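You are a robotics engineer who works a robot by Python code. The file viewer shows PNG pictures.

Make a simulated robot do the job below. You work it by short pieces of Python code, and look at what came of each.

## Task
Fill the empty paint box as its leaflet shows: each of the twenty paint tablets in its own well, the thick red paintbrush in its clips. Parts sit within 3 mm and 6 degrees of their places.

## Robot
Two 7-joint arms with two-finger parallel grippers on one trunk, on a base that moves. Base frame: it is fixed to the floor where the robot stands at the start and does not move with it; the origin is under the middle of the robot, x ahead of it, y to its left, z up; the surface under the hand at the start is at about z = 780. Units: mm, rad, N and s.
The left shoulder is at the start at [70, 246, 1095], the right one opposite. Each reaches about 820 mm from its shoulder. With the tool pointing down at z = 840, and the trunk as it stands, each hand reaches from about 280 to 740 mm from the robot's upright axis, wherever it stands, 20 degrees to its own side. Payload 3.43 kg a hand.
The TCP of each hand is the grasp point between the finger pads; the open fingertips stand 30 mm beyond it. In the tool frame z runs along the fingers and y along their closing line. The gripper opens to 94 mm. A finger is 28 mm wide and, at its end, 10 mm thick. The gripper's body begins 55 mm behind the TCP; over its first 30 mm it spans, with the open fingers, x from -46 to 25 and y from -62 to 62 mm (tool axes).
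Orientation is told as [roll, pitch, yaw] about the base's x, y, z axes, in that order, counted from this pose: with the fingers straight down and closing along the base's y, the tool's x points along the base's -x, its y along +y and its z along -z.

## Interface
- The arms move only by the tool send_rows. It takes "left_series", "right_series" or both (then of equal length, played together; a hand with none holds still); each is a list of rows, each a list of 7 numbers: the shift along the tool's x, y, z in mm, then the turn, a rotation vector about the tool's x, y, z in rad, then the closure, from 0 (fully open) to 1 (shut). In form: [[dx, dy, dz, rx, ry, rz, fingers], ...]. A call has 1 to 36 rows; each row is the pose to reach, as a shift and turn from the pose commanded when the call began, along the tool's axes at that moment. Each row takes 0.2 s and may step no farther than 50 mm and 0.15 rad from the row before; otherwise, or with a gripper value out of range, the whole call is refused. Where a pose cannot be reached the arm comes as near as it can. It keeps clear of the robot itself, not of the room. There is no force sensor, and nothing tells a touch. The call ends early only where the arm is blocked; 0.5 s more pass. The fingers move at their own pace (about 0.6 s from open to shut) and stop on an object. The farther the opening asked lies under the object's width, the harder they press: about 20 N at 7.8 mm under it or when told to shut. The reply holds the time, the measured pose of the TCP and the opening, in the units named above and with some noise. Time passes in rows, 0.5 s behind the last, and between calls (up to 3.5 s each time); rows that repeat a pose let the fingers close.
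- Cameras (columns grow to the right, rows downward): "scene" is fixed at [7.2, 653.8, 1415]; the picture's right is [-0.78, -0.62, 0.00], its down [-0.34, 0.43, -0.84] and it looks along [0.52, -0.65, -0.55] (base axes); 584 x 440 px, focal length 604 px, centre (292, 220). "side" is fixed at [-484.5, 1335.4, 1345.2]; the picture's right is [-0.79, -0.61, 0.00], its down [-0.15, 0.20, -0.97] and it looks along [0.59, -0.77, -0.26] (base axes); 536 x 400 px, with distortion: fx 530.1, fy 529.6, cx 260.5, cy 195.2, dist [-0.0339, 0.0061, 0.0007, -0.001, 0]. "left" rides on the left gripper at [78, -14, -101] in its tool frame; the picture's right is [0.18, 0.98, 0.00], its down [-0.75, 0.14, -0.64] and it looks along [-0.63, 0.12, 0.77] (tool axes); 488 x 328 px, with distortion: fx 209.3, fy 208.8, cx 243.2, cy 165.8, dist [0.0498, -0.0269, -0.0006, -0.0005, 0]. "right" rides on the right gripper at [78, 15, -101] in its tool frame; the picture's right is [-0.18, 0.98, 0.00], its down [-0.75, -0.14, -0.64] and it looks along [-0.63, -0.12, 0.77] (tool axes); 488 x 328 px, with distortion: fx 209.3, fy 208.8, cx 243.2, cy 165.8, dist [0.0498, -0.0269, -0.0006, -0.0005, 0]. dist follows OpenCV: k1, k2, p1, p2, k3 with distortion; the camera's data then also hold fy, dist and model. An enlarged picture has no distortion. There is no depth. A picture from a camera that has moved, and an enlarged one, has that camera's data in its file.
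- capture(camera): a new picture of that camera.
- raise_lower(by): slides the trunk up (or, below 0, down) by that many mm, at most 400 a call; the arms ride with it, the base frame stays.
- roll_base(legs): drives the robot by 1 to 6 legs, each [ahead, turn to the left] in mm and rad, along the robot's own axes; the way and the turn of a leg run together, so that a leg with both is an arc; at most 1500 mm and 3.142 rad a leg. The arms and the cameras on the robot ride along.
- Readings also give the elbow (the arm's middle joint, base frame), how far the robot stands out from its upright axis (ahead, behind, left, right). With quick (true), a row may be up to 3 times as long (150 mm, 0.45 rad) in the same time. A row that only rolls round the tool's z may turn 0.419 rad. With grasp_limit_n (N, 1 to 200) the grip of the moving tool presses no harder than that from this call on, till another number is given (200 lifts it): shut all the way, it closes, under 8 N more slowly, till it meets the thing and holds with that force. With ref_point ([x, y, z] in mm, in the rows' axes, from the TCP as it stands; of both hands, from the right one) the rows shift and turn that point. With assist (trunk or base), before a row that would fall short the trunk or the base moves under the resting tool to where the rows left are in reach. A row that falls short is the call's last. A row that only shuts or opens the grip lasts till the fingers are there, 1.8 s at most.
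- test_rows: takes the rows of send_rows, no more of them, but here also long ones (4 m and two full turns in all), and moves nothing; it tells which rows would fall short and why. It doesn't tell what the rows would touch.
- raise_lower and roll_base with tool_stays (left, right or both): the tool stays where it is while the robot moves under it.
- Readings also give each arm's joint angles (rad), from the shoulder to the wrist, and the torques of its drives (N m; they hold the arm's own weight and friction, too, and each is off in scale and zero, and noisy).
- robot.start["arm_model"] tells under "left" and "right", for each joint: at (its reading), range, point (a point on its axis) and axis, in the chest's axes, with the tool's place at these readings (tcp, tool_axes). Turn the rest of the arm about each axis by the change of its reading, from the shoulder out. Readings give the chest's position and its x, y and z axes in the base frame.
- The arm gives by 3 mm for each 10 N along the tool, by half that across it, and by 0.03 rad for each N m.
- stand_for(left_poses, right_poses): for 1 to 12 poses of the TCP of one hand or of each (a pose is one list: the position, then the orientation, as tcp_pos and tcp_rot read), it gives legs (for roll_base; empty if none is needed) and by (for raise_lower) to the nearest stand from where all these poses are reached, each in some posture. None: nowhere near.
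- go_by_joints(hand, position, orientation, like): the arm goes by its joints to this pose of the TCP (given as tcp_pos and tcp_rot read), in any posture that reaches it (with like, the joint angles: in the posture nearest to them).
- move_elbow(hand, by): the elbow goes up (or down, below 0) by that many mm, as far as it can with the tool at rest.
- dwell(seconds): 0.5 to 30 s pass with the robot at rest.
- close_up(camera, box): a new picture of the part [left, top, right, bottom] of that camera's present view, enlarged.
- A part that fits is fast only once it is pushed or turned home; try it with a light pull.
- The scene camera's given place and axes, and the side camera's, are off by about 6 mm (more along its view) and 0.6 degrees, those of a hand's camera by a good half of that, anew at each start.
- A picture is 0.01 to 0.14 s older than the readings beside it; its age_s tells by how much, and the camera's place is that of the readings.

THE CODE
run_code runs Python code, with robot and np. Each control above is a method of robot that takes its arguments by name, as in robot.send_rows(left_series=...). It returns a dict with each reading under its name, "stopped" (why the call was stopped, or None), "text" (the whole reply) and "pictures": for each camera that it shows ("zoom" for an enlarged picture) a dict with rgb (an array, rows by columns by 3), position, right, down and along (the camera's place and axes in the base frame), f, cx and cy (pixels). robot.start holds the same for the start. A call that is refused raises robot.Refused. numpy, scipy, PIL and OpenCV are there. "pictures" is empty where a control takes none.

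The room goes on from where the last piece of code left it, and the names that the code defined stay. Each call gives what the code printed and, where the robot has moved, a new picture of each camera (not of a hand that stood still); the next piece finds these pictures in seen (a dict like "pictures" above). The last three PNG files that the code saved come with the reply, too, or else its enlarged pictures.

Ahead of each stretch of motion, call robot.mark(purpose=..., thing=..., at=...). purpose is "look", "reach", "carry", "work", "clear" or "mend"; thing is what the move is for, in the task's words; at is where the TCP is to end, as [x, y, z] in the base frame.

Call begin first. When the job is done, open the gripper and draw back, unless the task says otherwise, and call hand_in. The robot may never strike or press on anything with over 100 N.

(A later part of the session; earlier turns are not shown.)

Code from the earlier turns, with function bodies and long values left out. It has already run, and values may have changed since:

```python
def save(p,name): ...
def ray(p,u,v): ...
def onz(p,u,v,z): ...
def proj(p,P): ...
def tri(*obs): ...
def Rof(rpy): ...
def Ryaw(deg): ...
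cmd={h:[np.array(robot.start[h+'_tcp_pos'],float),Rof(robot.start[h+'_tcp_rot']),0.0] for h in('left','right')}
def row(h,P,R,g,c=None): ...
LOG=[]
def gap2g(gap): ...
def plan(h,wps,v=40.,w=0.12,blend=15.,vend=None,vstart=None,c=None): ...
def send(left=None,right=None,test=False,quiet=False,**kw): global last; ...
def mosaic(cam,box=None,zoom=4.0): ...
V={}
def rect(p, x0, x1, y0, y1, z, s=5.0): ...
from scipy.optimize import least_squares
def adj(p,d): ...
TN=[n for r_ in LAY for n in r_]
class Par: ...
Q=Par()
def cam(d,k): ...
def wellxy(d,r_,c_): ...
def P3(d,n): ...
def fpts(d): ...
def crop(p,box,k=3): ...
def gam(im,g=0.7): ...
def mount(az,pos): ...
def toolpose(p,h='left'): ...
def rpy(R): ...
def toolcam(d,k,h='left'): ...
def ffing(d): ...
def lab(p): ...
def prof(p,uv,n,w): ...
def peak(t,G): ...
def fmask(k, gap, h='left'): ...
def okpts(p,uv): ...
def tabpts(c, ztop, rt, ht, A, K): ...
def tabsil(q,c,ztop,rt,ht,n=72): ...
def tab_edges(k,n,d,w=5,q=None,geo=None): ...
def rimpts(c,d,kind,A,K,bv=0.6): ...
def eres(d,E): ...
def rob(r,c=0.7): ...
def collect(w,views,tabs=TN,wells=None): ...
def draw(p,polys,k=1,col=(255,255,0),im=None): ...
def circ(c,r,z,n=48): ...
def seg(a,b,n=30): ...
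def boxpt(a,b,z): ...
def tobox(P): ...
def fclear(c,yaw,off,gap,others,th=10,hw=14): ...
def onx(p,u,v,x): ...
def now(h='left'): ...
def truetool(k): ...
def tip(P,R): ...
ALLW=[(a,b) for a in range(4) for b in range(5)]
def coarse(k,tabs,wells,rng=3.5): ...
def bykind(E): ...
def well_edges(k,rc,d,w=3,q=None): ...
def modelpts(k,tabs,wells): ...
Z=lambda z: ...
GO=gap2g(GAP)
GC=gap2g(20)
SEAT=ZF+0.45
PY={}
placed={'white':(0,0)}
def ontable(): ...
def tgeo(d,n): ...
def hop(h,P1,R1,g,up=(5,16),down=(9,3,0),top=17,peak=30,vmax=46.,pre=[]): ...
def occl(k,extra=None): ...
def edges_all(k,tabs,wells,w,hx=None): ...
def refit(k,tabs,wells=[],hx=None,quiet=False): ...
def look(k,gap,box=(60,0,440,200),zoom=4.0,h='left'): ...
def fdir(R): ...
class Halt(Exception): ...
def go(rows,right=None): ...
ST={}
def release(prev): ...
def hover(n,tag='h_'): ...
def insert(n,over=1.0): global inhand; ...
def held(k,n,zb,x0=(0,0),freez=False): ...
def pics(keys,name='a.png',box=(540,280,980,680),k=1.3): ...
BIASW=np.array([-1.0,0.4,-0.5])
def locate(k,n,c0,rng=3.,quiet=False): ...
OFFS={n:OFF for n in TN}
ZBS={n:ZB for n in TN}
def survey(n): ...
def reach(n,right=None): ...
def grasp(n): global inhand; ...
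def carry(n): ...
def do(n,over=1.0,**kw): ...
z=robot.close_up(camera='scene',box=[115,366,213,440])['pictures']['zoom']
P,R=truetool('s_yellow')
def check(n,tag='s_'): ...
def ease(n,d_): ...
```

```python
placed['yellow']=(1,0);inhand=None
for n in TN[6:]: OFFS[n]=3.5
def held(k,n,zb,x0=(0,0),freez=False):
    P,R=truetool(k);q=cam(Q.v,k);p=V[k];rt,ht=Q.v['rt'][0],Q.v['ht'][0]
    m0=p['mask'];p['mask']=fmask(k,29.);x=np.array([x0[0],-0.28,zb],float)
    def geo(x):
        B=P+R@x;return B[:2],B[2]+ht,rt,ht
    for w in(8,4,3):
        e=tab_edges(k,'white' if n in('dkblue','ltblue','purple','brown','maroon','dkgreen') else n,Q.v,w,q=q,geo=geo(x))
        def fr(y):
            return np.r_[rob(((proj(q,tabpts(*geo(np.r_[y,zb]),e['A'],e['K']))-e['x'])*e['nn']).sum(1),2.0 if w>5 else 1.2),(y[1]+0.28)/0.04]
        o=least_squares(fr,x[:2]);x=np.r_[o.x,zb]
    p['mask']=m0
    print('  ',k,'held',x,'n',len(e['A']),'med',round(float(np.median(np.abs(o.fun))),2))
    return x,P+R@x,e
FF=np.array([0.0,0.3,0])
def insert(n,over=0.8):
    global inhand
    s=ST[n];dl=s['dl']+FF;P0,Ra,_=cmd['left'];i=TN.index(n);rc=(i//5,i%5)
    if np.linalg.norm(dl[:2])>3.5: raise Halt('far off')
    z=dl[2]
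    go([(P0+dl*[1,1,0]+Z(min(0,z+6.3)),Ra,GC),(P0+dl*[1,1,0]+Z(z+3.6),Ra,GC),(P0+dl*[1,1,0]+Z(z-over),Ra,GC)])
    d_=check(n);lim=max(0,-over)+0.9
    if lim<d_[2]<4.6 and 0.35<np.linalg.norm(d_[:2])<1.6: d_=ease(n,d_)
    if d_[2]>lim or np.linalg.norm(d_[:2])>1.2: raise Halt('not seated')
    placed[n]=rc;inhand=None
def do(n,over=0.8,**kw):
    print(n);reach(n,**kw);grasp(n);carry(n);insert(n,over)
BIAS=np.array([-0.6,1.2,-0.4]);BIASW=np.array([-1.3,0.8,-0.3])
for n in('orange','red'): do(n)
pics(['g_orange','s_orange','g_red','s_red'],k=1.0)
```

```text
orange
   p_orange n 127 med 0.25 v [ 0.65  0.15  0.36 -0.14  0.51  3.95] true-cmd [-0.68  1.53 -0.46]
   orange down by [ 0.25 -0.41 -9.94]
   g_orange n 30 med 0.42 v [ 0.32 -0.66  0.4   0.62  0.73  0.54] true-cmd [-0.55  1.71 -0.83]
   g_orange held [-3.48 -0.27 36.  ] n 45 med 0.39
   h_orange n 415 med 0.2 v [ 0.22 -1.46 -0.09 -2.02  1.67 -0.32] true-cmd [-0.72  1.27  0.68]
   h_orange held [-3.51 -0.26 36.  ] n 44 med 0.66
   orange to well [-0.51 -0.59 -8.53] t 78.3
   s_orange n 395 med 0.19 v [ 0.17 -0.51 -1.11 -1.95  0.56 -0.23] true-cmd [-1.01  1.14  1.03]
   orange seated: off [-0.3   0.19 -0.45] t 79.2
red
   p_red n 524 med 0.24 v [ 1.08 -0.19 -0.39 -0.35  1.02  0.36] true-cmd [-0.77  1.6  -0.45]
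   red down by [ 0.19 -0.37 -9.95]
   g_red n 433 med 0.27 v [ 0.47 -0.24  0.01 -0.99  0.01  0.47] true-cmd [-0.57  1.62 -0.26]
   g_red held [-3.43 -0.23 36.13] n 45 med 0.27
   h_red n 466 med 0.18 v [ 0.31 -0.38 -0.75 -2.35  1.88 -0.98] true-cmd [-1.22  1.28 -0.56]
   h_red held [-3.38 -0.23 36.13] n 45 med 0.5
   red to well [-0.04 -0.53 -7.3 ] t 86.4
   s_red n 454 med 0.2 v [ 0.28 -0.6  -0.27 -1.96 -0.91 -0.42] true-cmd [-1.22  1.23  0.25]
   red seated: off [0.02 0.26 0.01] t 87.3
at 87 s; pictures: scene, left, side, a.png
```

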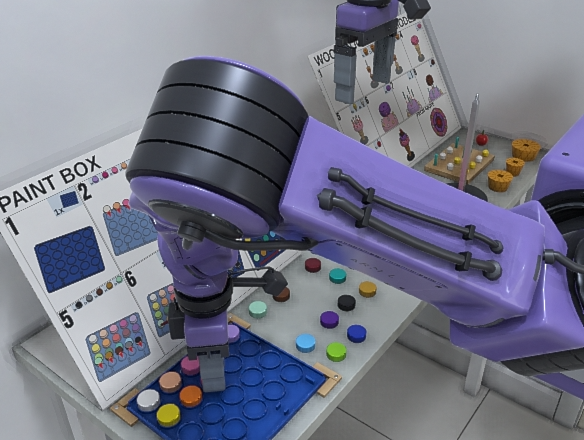

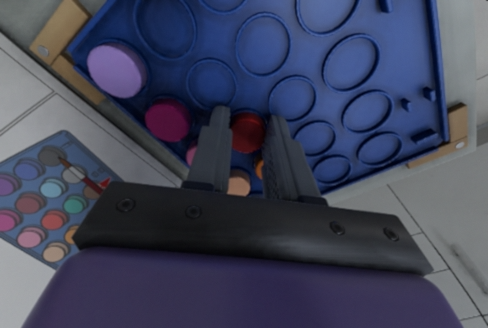

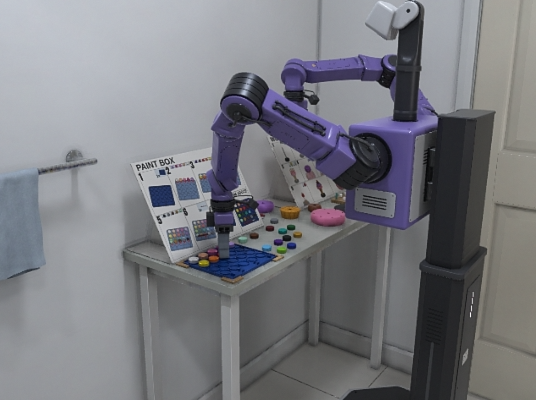

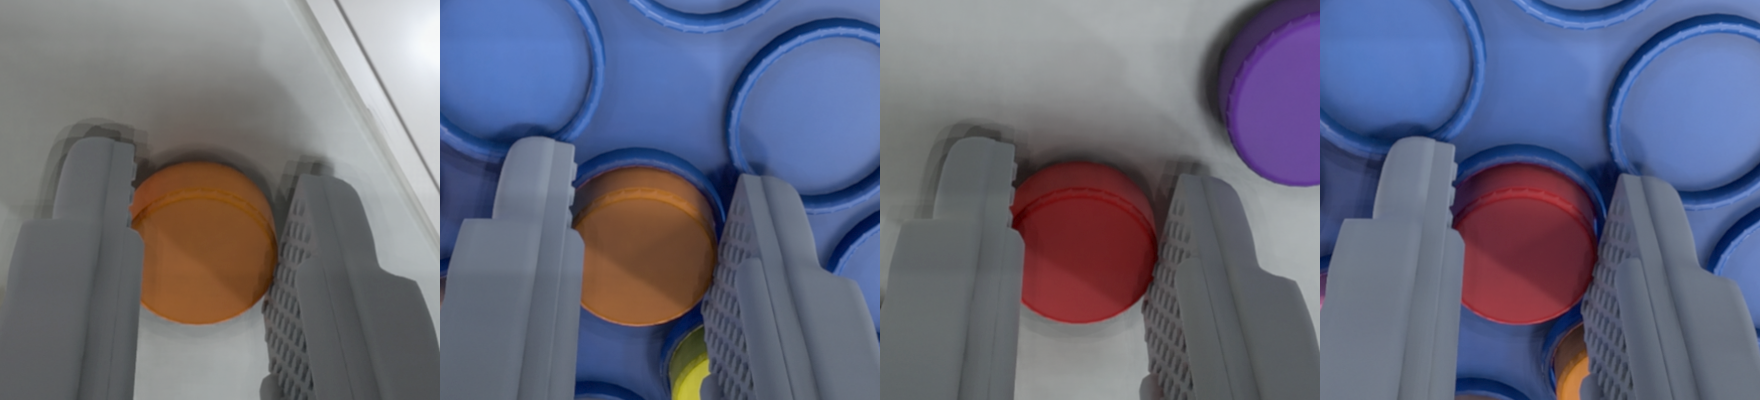

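```python
FF=np.array([0.0,0.15,0]);BIAS=np.array([-0.65,1.5,-0.4]);BIASW=np.array([-1.1,1.1,-0.2])
rest=[Q.v[m] for m in TN[10:]]
print({y:round(float(fclear(Q.v['purple'],y,3.5,36,rest,th=10.5)),1) for y in range(15,70,5)})
PY['purple']=45 if fclear(Q.v['purple'],45,3.5,36,rest,th=10.5)>1.9 else PY['purple']
for n in('maroon','purple'): do(n)
pics(['g_maroon','s_maroon','g_purple','s_purple'],k=1.0)
```

```text
{15: 3.1, 20: 1.9, 25: 0.5, 30: -0.3, 35: -0.4, 40: 0.5, 45: 2.0, 50: 2.1, 55: 1.1, 60: 1.0, 65: 1.6}
maroon
   p_maroon n 474 med 0.33 v [ 0.45 -0.55  1.   -1.47  0.57  0.01] true-cmd [-0.86  1.44 -0.8 ]
   maroon down by [ 0.26  0.05 -9.6 ]
   g_maroon n 365 med 0.35 v [-0.22 -0.65  0.91 -0.89  1.74  0.46] true-cmd [-0.46  0.92 -0.96]
   g_maroon held [-3.63 -0.29 35.89] n 37 med 0.27
   h_maroon n 417 med 0.18 v [ 0.3  -1.55 -0.31 -0.71  0.64  0.68] true-cmd [0.07 0.61 0.39]
   h_maroon held [-3.62 -0.27 35.89] n 44 med 0.29
   maroon to well [-1.14  0.41 -8.15] t 95.3
   s_maroon n 393 med 0.2 v [-0.09 -1.38 -0.3  -3.04 -0.01  0.41] true-cmd [-0.49  0.38  1.16]
   maroon seated: off [-0.58 -0.1  -0.04] t 96.2
purple
   p_purple n 363 med 0.25 v [ 0.34 -0.03  0.75 -1.11  1.35  0.32] true-cmd [-0.86  0.9   1.26]
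   purple down by [  0.3    0.55 -11.65]
   g_purple n 278 med 0.28 v [-0.91  0.09 -0.02 -0.41  0.03 -0.49] true-cmd [0.13 1.04 0.48]
   g_purple held [-3.01 -0.24 35.46] n 45 med 0.28
   h_purple n 330 med 0.16 v [-0.03 -0.5  -0.91 -1.68 -1.53  0.15] true-cmd [ 0.19  1.92 -0.09]
   h_purple held [-2.9  -0.26 35.46] n 43 med 0.62
   purple to well [-1.17 -0.83 -7.66] t 103.0
   s_purple n 290 med 0.21 v [-0.82  0.04 -0.2  -1.    1.91 -2.1 ] true-cmd [-0.21  1.51  0.37]
   purple seated: off [-0.38 -0.23 -0.34] t 103.9
at 104 s; pictures: scene, left, side, a.png
```

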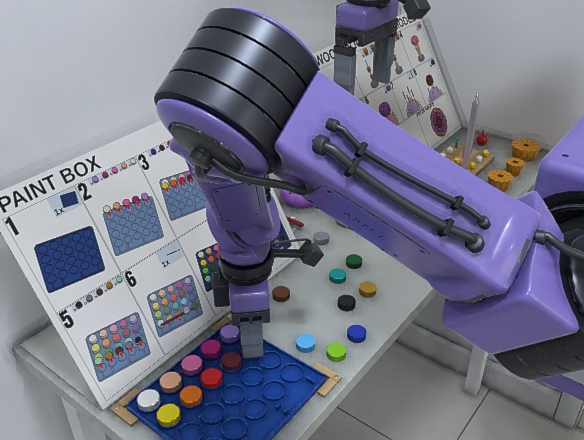

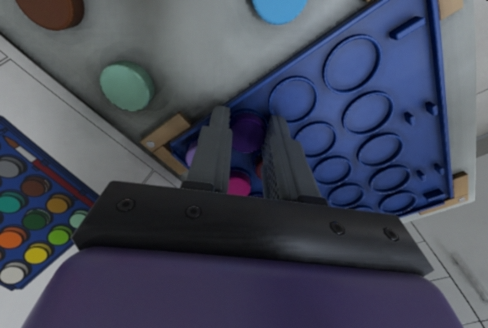

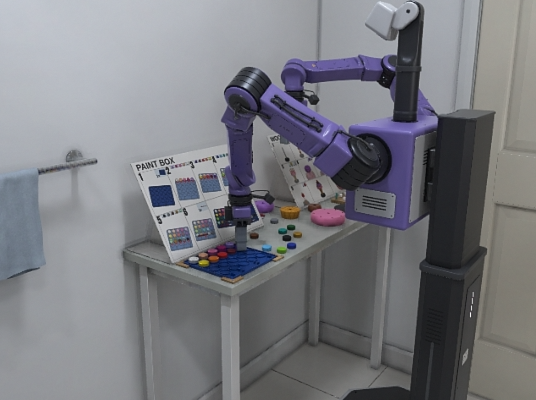

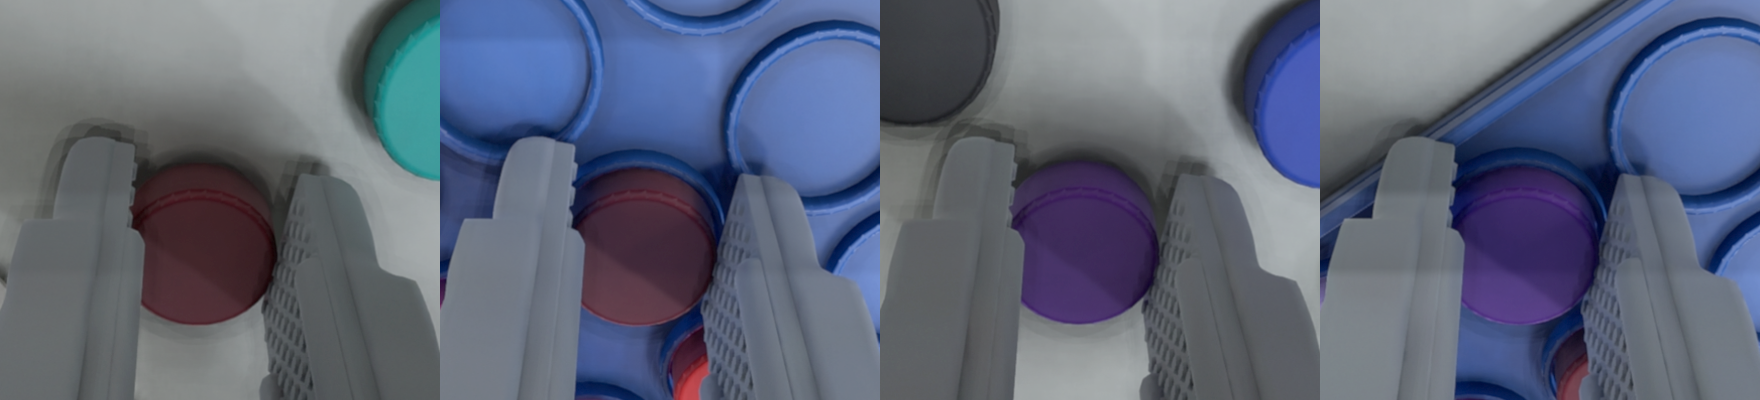

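```python
FF=np.array([0.12,0.25,0]);BIASW=np.array([-0.8,1.1,-0.1]);BIAS=np.array([-0.6,1.3,-0.2])
def insert(n,over=0.8):
    global inhand
    s=ST[n];dl=s['dl']*[0.85,0.88,1]+FF;P0,Ra,_=cmd['left'];i=TN.index(n);rc=(i//5,i%5)
    if np.linalg.norm(dl[:2])>3.5: raise Halt('far off')
    z=dl[2]
    go([(P0+dl*[1,1,0]+Z(min(0,z+6.3)),Ra,GC),(P0+dl*[1,1,0]+Z(z+3.6),Ra,GC),(P0+dl*[1,1,0]+Z(z-over),Ra,GC)])
    d_=check(n);lim=max(0,-over)+0.9
    if lim<d_[2]<4.6 and 0.35<np.linalg.norm(d_[:2])<1.6: d_=ease(n,d_)
    if d_[2]>lim or np.linalg.norm(d_[:2])>1.2: raise Halt('not seated')
    placed[n]=rc;inhand=None
for n in('lime','dkgreen','teal'): do(n)
pics(['s_lime','s_dkgreen','s_teal'],k=1.2)
```

```text
lime
   p_lime n 239 med 0.3 v [ 0.96  0.06  0.42 -0.56 -0.27 -0.28] true-cmd [-0.59  1.28  0.26]
   lime down by [  0.01  -0.04 -10.46]
   g_lime n 120 med 0.27 v [ 0.83 -0.02  0.95  0.26 -1.95 -1.63] true-cmd [-0.37  2.07 -0.4 ]
   g_lime held [-2.99 -0.24 35.54] n 45 med 0.53
   h_lime n 399 med 0.21 v [ 0.72 -1.02 -0.35 -1.95  2.04 -2.22] true-cmd [-0.75 -0.6  -1.11]
   h_lime held [-2.98 -0.26 35.54] n 44 med 0.73
   lime to well [-0.05  1.66 -6.54] t 110.4
   s_lime n 360 med 0.19 v [ 0.46 -1.02 -1.45 -1.92  0.77 -3.38] true-cmd [-0.83 -0.42 -0.43]
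   lime seated: off [ 0.02  0.25 -0.12] t 111.4
dkgreen
Traceback (most recent call last):
  File "code50", line 13, in <module>
    for n in('lime','dkgreen','teal'): do(n)
                                       ~~^^^
  File "code48", line 29, in do
    print(n);reach(n,**kw);grasp(n);carry(n);insert(n,over)
             ~~~~~^^^^^^^^
  File "code44", line 18, in reach
    go(rows,right);survey(n)
    ~~^^^^^^^^^^^^
  File "code34", line 10, in go
    if t is not None and 'every row is in reach' not in t['text']: raise Halt(t['text'])
                                                                   ^^^^^^^^^^^^^^^^^^^^^
Halt: left hand would fall short: row 14, 15, 16 (row 14: the arm would meet the other arm; short by 17.0 mm and 0.0 rad; another posture of the arm reaches the last pose; with assist the robot looks for a place from which the rows are in reach)
at 111 s; pictures: scene, left, side, 905_zoom.png, 906_zoom.png, 907_zoom.png
```

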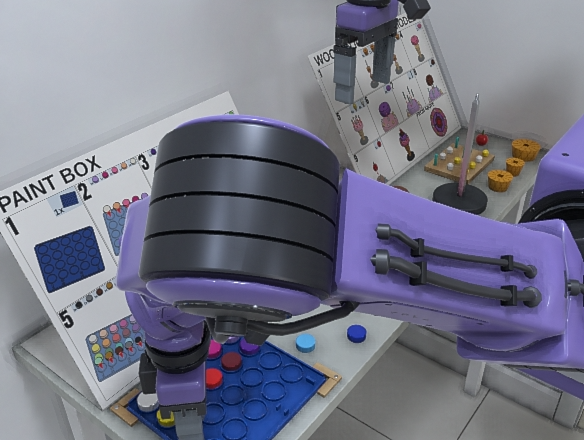

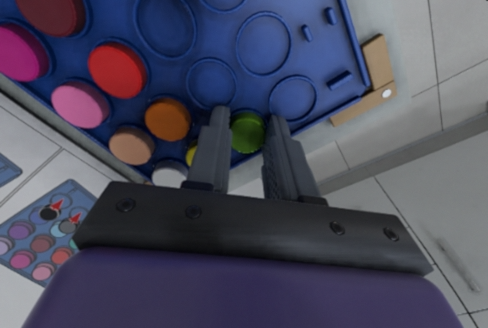

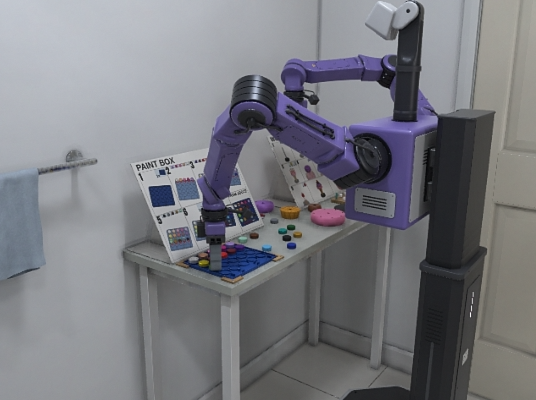

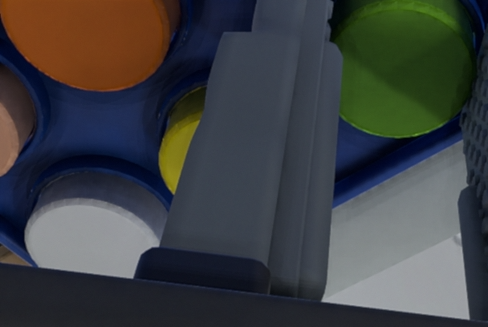

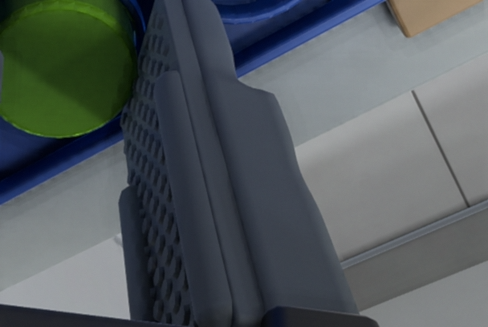

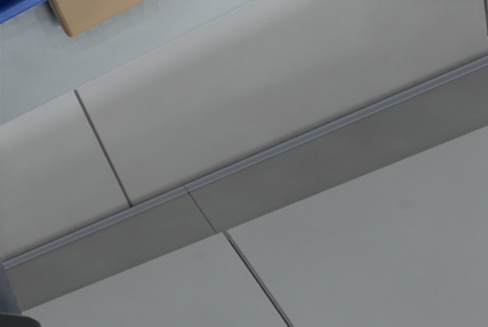

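```python
Pr,Rr=now('right');print(Pr,rpy(Rr),cmd['right'][0],last['right_joint angles'],last['right_elbow'])
R1=Ryaw(45)
for park in((475,-200,1090),(475,-230,1090),(450,-250,1090)):
    for n in('dkgreen','grey'):
        g=np.r_[Q.v[n],817]
        t=robot.test_rows(left_series=[row('left',(420,200,860),R1,GO),row('left',g+Z(40),R1,GO),row('left',g,R1,GO)],right_series=[row('right',park,Ryaw(0),0)]*3)
        print(park,n,t['text'])
Rp=Rof([np.radians(10),0,0]);print(Rp[:,2])
L=[row('left',(400,450,1000),R1,GO)]
seq=[((560,-90,960),Rp),((625,-76,826),Rp),((600,-85,900),Rp),((450,-40,880),Ryaw(-30)),((337,200,870),Ryaw(-90)),((337,300,850),Ryaw(-90)),((337,300,818),Ryaw(-90))]
t=robot.test_rows(left_series=L*len(seq),right_series=[row('right',p_,r_,0.8) for p_,r_ in seq]);print(t['text'])
print(robot.stand_for(right_poses=[[625,-76,826,0.17,0,0],[337,300,818,0,0,-1.571]])['text'])
print(robot.stand_for(right_poses=[[337,300,818,0,0,-1.571]])['text'])
print(robot.stand_for(left_poses=[[625,-76,826,0.17,0,0],[337,300,818,0,0,-1.571]])['text'])
tc=toolcam(Q.v,'A')
for uv in((455,733),(1600,868)): 
    o,dd=ray(tc,*uv);print(o+dd*(-55-o[2])/dd[2])
```

```text
[ 475.4  -116.1  1088.35] [ 0.  0. -0.] [ 474.6 -115.6 1090. ] [2.429, 0.522, 1.035, 1.674, 1.721, 1.803, -2.786] [252.5, -366.2, 1282.2]
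(475, -200, 1090) dkgreen every row is in reach
(475, -200, 1090) grey every row is in reach
(475, -230, 1090) dkgreen every row is in reach
(475, -230, 1090) grey every row is in reach
(450, -250, 1090) dkgreen every row is in reach
(450, -250, 1090) grey every row is in reach
[ 0.    0.17 -0.98]
right hand would fall short: row 6, 7 (row 6: joint 2 at its end (1 is at the shoulder); short by 71.0 mm and 0.0 rad; no clear posture reaches the last pose from here; it does with the tool turned by [0.524, 0.0, 0.0] rad about the base axes; with assist the robot looks for a place from which the rows are in reach)
legs: [[0.0, 1.107], [167.7, 0.0], [0.0, -1.107]]
by: 0.0
legs: [[0.0, -1.571], [-150.0, 0.0], [0.0, 1.571]]
by: 0.0
legs: [[0.0, -1.25], [237.2, 0.0], [0.0, 1.25]]
by: 0.0
[ 22.58 -48.36 -55.  ]
[ 23.2   49.29 -55.  ]
at 111 s; pictures: scene, side
```

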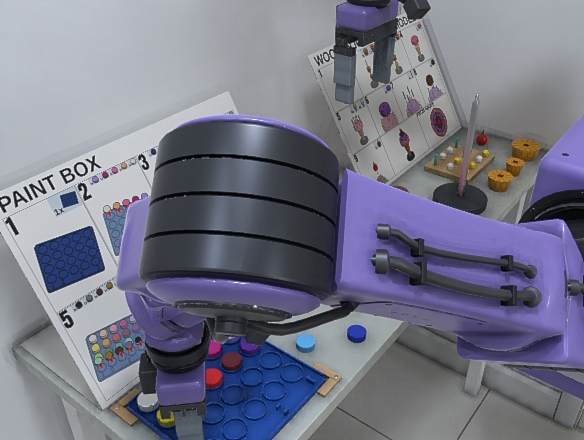

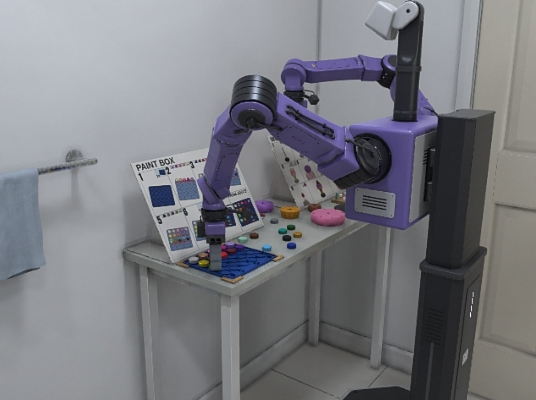

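```python
def go(rows,right=None):
    ser={'left_series':[row('left',*q) for q in rows]}
    if right: ser['right_series']=[row('right',*q) for q in list(right)+[right[-1]]*(len(rows)-len(right))]
    t=robot.test_rows(**ser)
    if 'every row is in reach' not in t['text']: raise Halt(t['text'])
    r=send(left=rows,right=right,quiet=True)
    if r['stopped']: raise Halt('stopped')
    return r
c=cmd['right'];rr=[(c[0]+np.array([0,-100.,0])*s_,c[1],0.0) for s_ in(0,0.05,0.18,0.38,0.62,0.82,0.95,1)]
do('dkgreen',right=rr);do('teal')
pics(['g_dkgreen','s_dkgreen','g_teal','s_teal'],k=1.0)
```

```text
dkgreen
   p_dkgreen n 308 med 0.28 v [-0.31 -1.    1.38 -0.01 -1.61  0.54] true-cmd [-1.    0.91  0.18]
   dkgreen down by [  0.49   0.37 -10.37]
   g_dkgreen n 161 med 0.26 v [-0.56  0.02  0.09 -2.93 -0.88 -1.1 ] true-cmd [-1.07  1.54  0.5 ]
   g_dkgreen held [-3.53 -0.24 36.23] n 44 med 0.52
   h_dkgreen n 433 med 0.21 v [ 1.56 -0.16  0.26 -2.17  0.36 -2.37] true-cmd [-1.66  0.6  -0.13]
   h_dkgreen held [-3.55 -0.24 36.23] n 45 med 0.8
   dkgreen to well [ 0.95  0.4  -7.52] t 120.5
   s_dkgreen n 386 med 0.22 v [-0.12 -1.21 -1.3  -1.68  2.03 -1.72] true-cmd [-1.41  0.96 -0.1 ]
   dkgreen seated: off [ 0.22  0.56 -0.77] t 121.4
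teal
   p_teal n 320 med 0.3 v [-0.46 -0.58  0.73 -1.08 -0.6   0.33] true-cmd [-0.44  0.41 -1.42]
   teal down by [-0.06  0.79 -8.78]
   g_teal n 246 med 0.3 v [-0.   -0.14  0.83 -1.85  0.24  0.03] true-cmd [-0.73  0.81 -0.35]
   g_teal held [-2.71 -0.3  36.75] n 45 med 0.24
   h_teal n 428 med 0.21 v [-0.81 -0.52 -0.12 -3.08  1.93 -2.37] true-cmd [0.01 0.5  0.12]
   h_teal held [-2.75 -0.28 36.75] n 45 med 0.55
   teal to well [-0.75  0.5  -7.77] t 129.5
   s_teal n 406 med 0.2 v [-0.38 -0.41 -0.59 -3.31  2.1  -2.81] true-cmd [-0.43  0.51  1.24]
   teal seated: off [-0.19  0.19  0.32] t 130.5
at 130 s; pictures: scene, right, left, side, a.png
```

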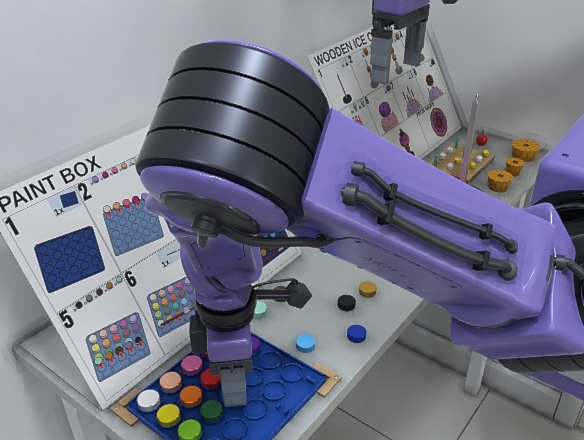

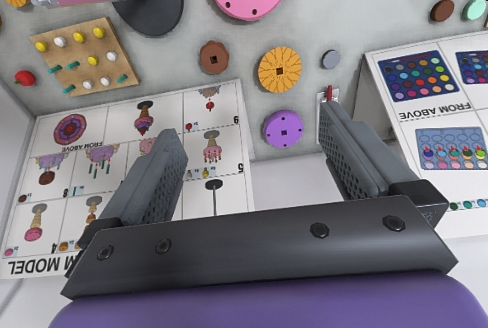

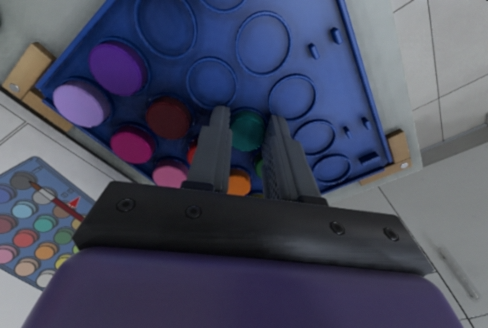

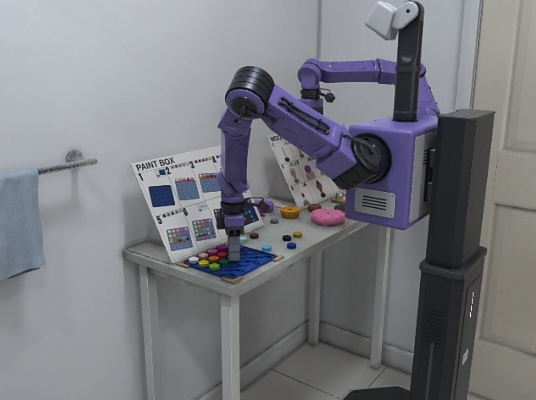

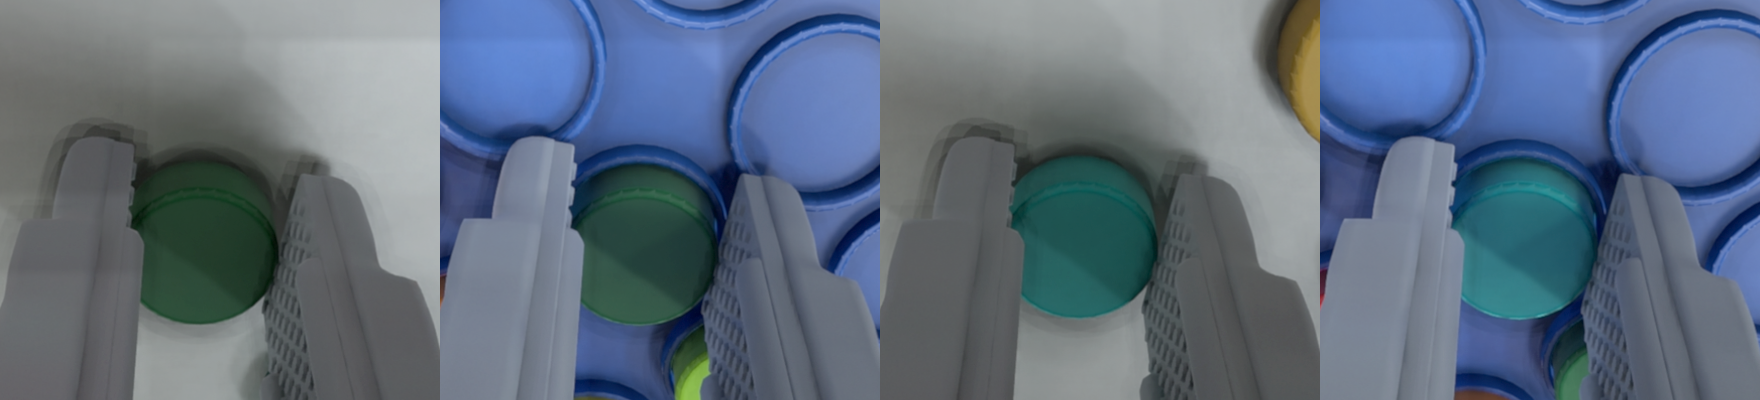

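```python
def survey(n):
    k='p_'+n;look(k,last['left_finger_gap']);P,R=refit(k,ontable(),ALLW if len(ontable())<8 else [])
    dev=P-cmd['left'][0]-BIAS
    if np.abs(dev).max()>2.6 or V[k]['med']>0.45: raise Halt('hand not where expected %s'%dev)
    for m in ontable():
        if np.linalg.norm(Q.v[m]-Q.v[n])<62:
            a=locate(k,m,Q.v[m])
            if m==n:
                if a is None or a[1]<22 or np.linalg.norm(a[0]-Q.v[m])>1.0: raise Halt('target moved %s'%str(a))
                Q.v[n]=a[0]
            elif a and a[1]>=20 and np.linalg.norm(a[0]-Q.v[m])>1.2: raise Halt('neighbour moved %s %s'%(m,a))
    ST[n]=dict(P=P,R=R)
BIASW=np.array([-0.7,0.8,-0.1]);FF=np.array([0.1,0.12,0])
for n in('ltblue','dkblue'): do(n)
pics(['g_ltblue','s_ltblue','h_dkblue','s_dkblue'],k=1.0)
```

```text
ltblue
   p_ltblue n 200 med 0.26 v [ 0.93  0.6  -0.57 -0.72 -1.05 -0.12] true-cmd [-0.42  1.65  0.51]
   ltblue down by [ -0.26  -0.54 -10.72]
   g_ltblue n 110 med 0.26 v [ 0.48 -0.99 -0.1   3.37 -3.13 -2.48] true-cmd [-0.66  1.3  -0.82]
   g_ltblue held [-4.16 -0.27 35.06] n 45 med 0.47
   h_ltblue n 304 med 0.21 v [-1.83 -1.38 -1.13 -2.17  2.31 -2.27] true-cmd [-1.66 -0.02  0.14]
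   h_ltblue held [-4.09 -0.27 35.06] n 45 med 0.71
   ltblue to well [ 1.13  0.78 -7.79] t 136.6
   s_ltblue n 281 med 0.23 v [ 0.44 -0.01 -0.29 -1.12  1.83 -2.86] true-cmd [-1.29  0.03  0.83]
   ltblue seated: off [ 0.31  0.06 -0.11] t 137.5
dkblue
   p_dkblue n 213 med 0.24 v [ 0.01  0.52 -1.23 -1.87 -0.48 -0.19] true-cmd [-0.59  1.7  -0.78]
   dkblue down by [ 0.07 -0.45 -9.42]
   g_dkblue n 120 med 0.27 v [ 0.59  0.65 -0.58 -0.83  1.09  0.32] true-cmd [-0.08  1.95 -0.21]
   g_dkblue held [-3.09 -0.27 36.39] n 45 med 0.28
   h_dkblue n 166 med 0.15 v [-0.66 -0.88  0.15 -1.32  1.18 -1.57] true-cmd [ 0.08  1.05 -0.11]
   h_dkblue held [-3.01 -0.27 36.39] n 44 med 0.53
   dkblue to well [-0.61 -0.31 -7.54] t 144.2
   s_dkblue n 139 med 0.23 v [-0.72 -1.1  -0.4  -1.22  2.33 -2.32] true-cmd [-0.56  0.92  0.7 ]
   dkblue seated: off [-0.45  0.02  0.01] t 145.1
at 145 s; pictures: scene, left, side, a.png
```

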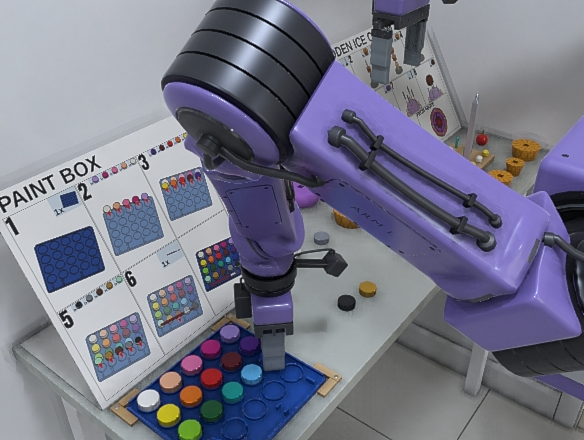

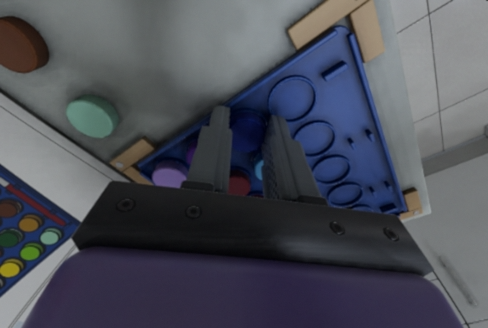

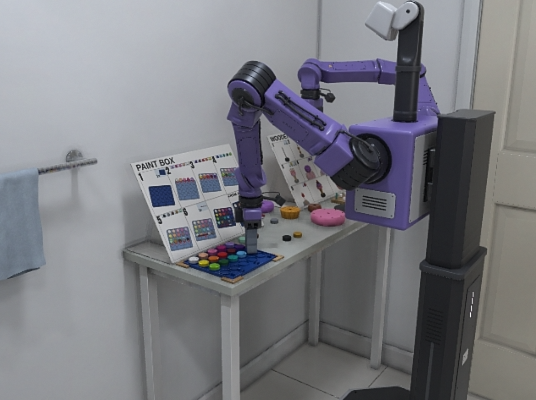

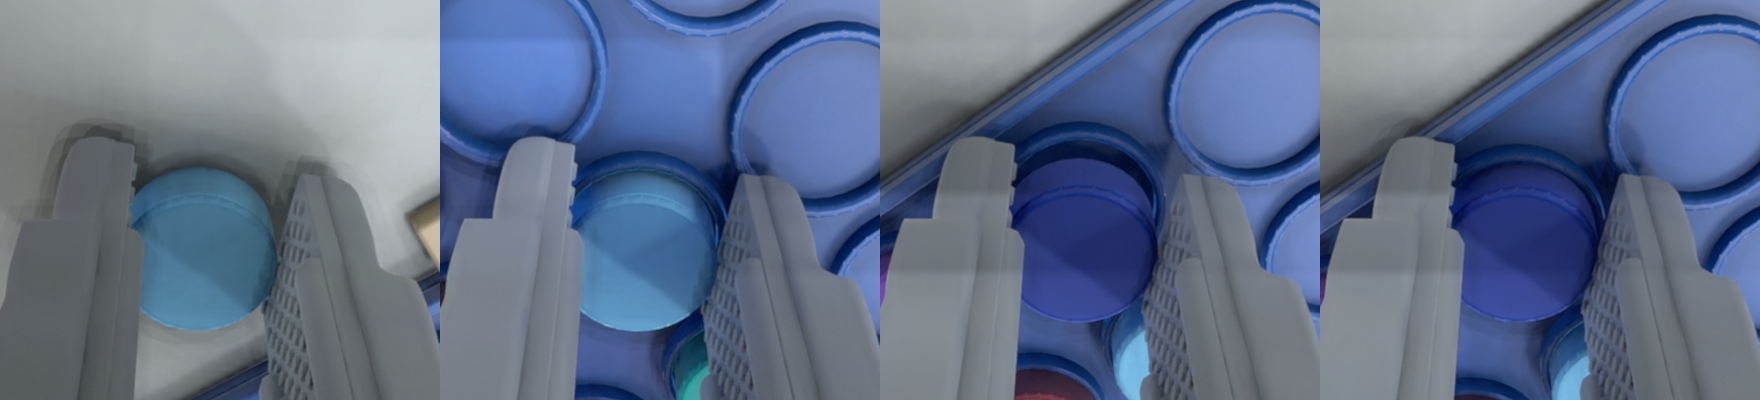

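```python
for n in TN[15:]: ZBS[n]=37.0
for n in('mint','ochre','brown'): do(n,over=-0.2)
pics(['s_mint','s_ochre','s_brown'],k=1.2)
```

```text
mint
   p_mint n 289 med 0.43 v [-0.85  0.32 -0.01 -2.91  1.06 -4.65] true-cmd [-0.44  0.91 -0.19]
   mint down by [ -0.29   0.27 -10.01]
   g_mint n 181 med 0.4 v [ 0.19  0.5   0.33  1.65 -0.62 -2.5 ] true-cmd [-0.31  1.95 -0.97]
   g_mint held [-3.37 -0.26 36.45] n 45 med 0.75
   h_mint n 353 med 0.24 v [ 0.96 -1.35 -0.9  -0.9   1.32 -2.41] true-cmd [-0.44  0.66 -0.98]
   h_mint held [-3.28 -0.26 36.45] n 32 med 0.38
   mint to well [-0.12  0.18 -6.67] t 151.8
   s_mint n 319 med 0.22 v [ 0.23 -1.85 -0.46 -0.83  1.58 -0.62] true-cmd [-0.42  0.66 -0.2 ]
   mint seated: off [0.13 0.09 0.98] t 152.7
ochre
   p_ochre n 110 med 0.21 v [ 0.61  0.16  0.42 -1.58 -0.02 -2.48] true-cmd [-0.48  1.88  0.12]
   ochre down by [ -0.11  -0.62 -10.32]
   g_ochre held [-2.86 -0.28 37.  ] n 45 med 0.14
   h_ochre n 340 med 0.24 v [ 1.28 -0.48  0.81 -1.13  0.74 -0.54] true-cmd [-1.68  0.16 -0.48]
   h_ochre held [-2.95 -0.26 37.  ] n 45 med 0.53
   ochre to well [ 1.02  0.53 -7.16] t 160.9
   s_ochre n 314 med 0.2 v [ 0.78 -0.99 -2.24 -1.17  2.28 -4.17] true-cmd [-1.63 -0.06  0.6 ]
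   ochre seated: off [ 0.01 -0.17  1.28] t 161.9
Traceback (most recent call last):
  File "code54", line 3, in <module>
    for n in('mint','ochre','brown'): do(n,over=-0.2)
                                      ~~^^^^^^^^^^^^^
  File "code48", line 29, in do
    print(n);reach(n,**kw);grasp(n);carry(n);insert(n,over)
                                             ~~~~~~^^^^^^^^
  File "code50", line 11, in insert
    if d_[2]>lim or np.linalg.norm(d_[:2])>1.2: raise Halt('not seated')
                                                ^^^^^^^^^^^^^^^^^^^^^^^^
Halt: not seated
at 162 s; pictures: scene, left, side, 1257_zoom.png, 1258_zoom.png, 1259_zoom.png
```

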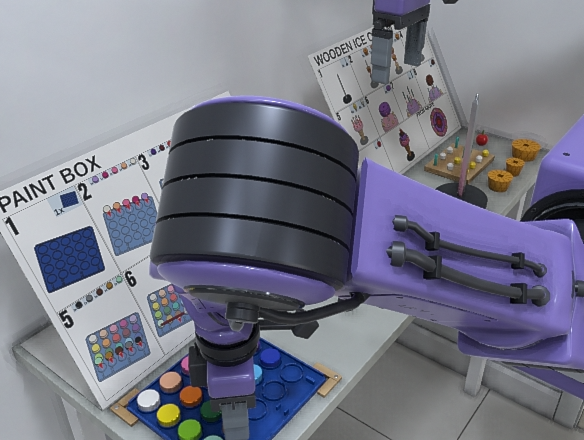

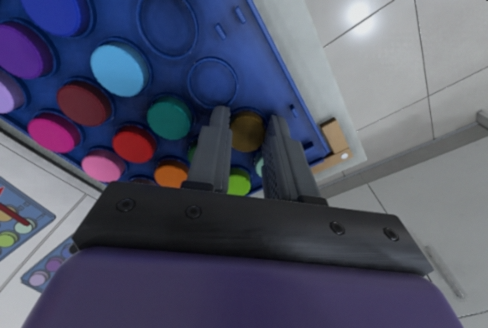

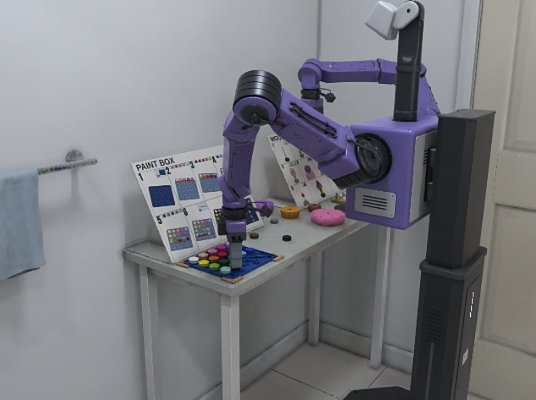

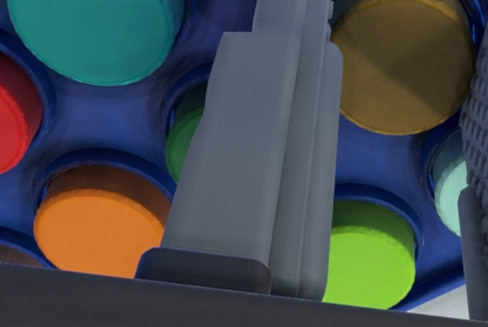

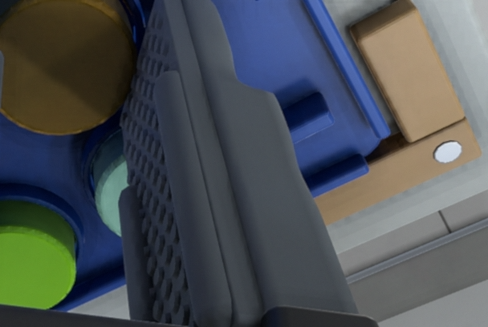

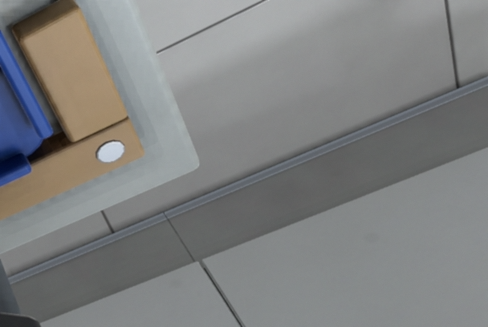

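```python
pics(['h_ochre','s_ochre','s_mint'],box=(600,340,960,660),k=1.8)
for l in LOG[-2:]: print(l[0]['left_tcp_pos'],l[1]['left'][0],l[0]['left_joint torques'])
z=robot.close_up(camera='scene',box=[190,366,288,440])['pictures']['zoom'];save(crop(z,[0,0,584,440],2),'b.png')
```

```text
[363.0, 318.9, 829.1] [364.43 318.2  829.3 ] [8.75, -7.14, 4.4, -1.8, -0.18, 0.03, -0.06]
[364.1, 318.1, 822.6] [365.4  318.79 822.34] [8.4, -7.56, 4.27, -2.27, -0.42, -0.07, -0.05]
at 162 s; pictures: a.png, b.png
```

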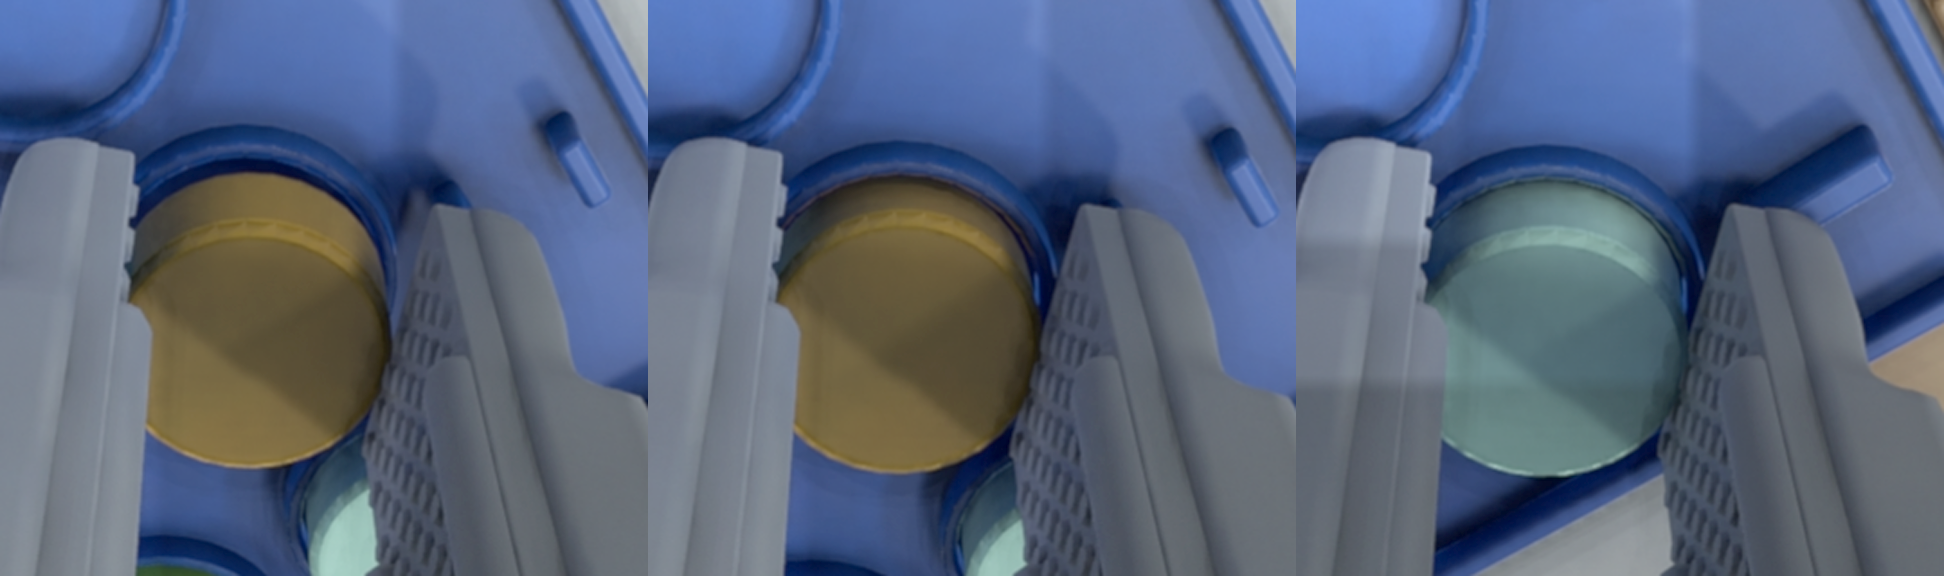

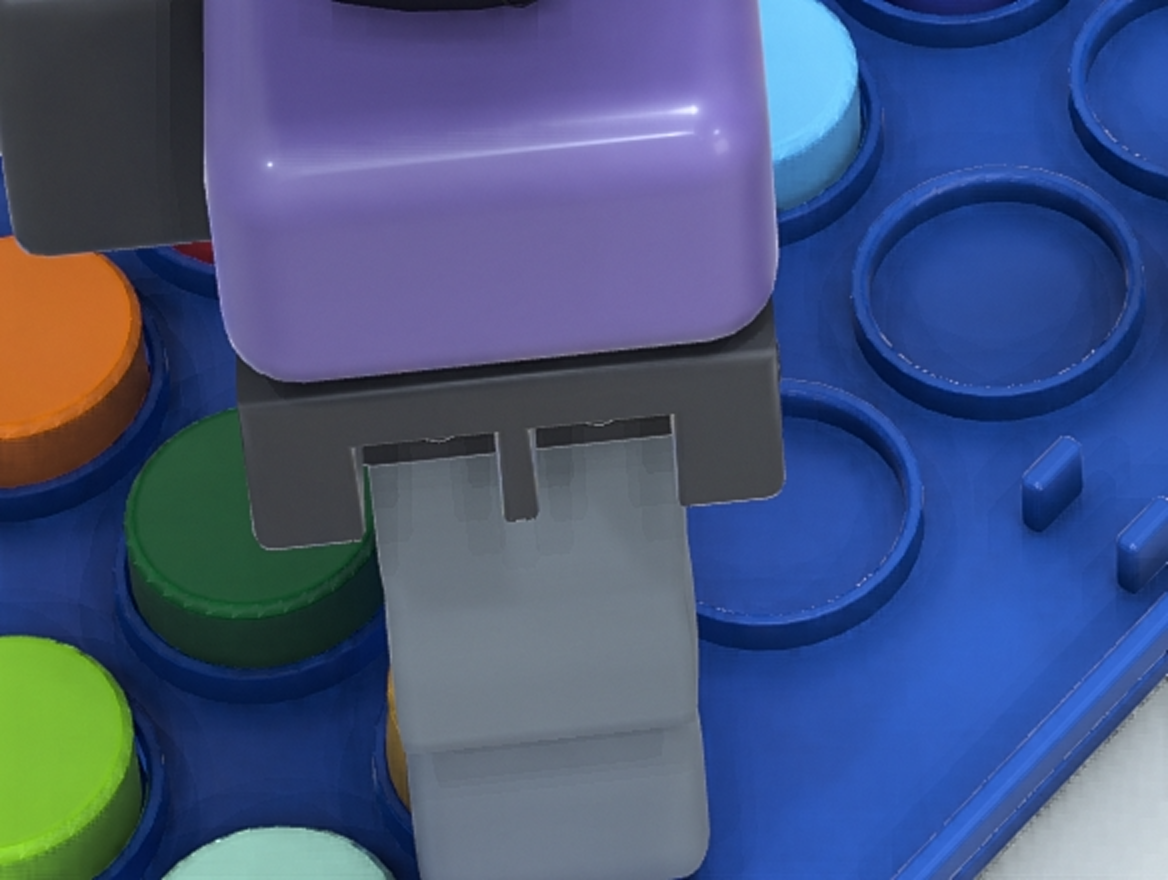

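```python
placed['ochre']=(3,1);inhand=None
reach('brown')
z=mosaic('scene',[130,315,340,440],5.0);save(z,'b.png')
grasp('brown');carry('brown');insert('brown',0.8)
pics(['g_brown','h_brown','s_brown'],k=1.2)
```

```text
p_brown n 139 med 0.26 v [ 0.6   0.6   0.39 -0.19  0.31 -3.69] true-cmd [-1.02  0.74  0.06]
   brown down by [  0.5    0.64 -10.24]
   g_brown n 46 med 0.32 v [-0.14 -0.64 -0.26  0.65  0.29  0.07] true-cmd [-0.44  1.15 -0.04]
   g_brown held [-2.42 -0.3  37.  ] n 41 med 0.29
   h_brown n 325 med 0.22 v [-0.53 -0.96 -0.95 -0.99  2.51 -2.07] true-cmd [-1.38  1.08  0.3 ]
   h_brown held [-2.53 -0.27 37.  ] n 45 med 0.28
   brown to well [ 0.75 -0.36 -7.94] t 169.1
   s_brown n 276 med 0.21 v [ 0.29 -1.14 -0.93 -0.3   2.54 -1.01] true-cmd [-1.13  0.65  1.3 ]
   brown seated: off [ 0.21 -0.25  0.21] t 170.0
at 170 s; pictures: scene, left, side, b.png, a.png
```

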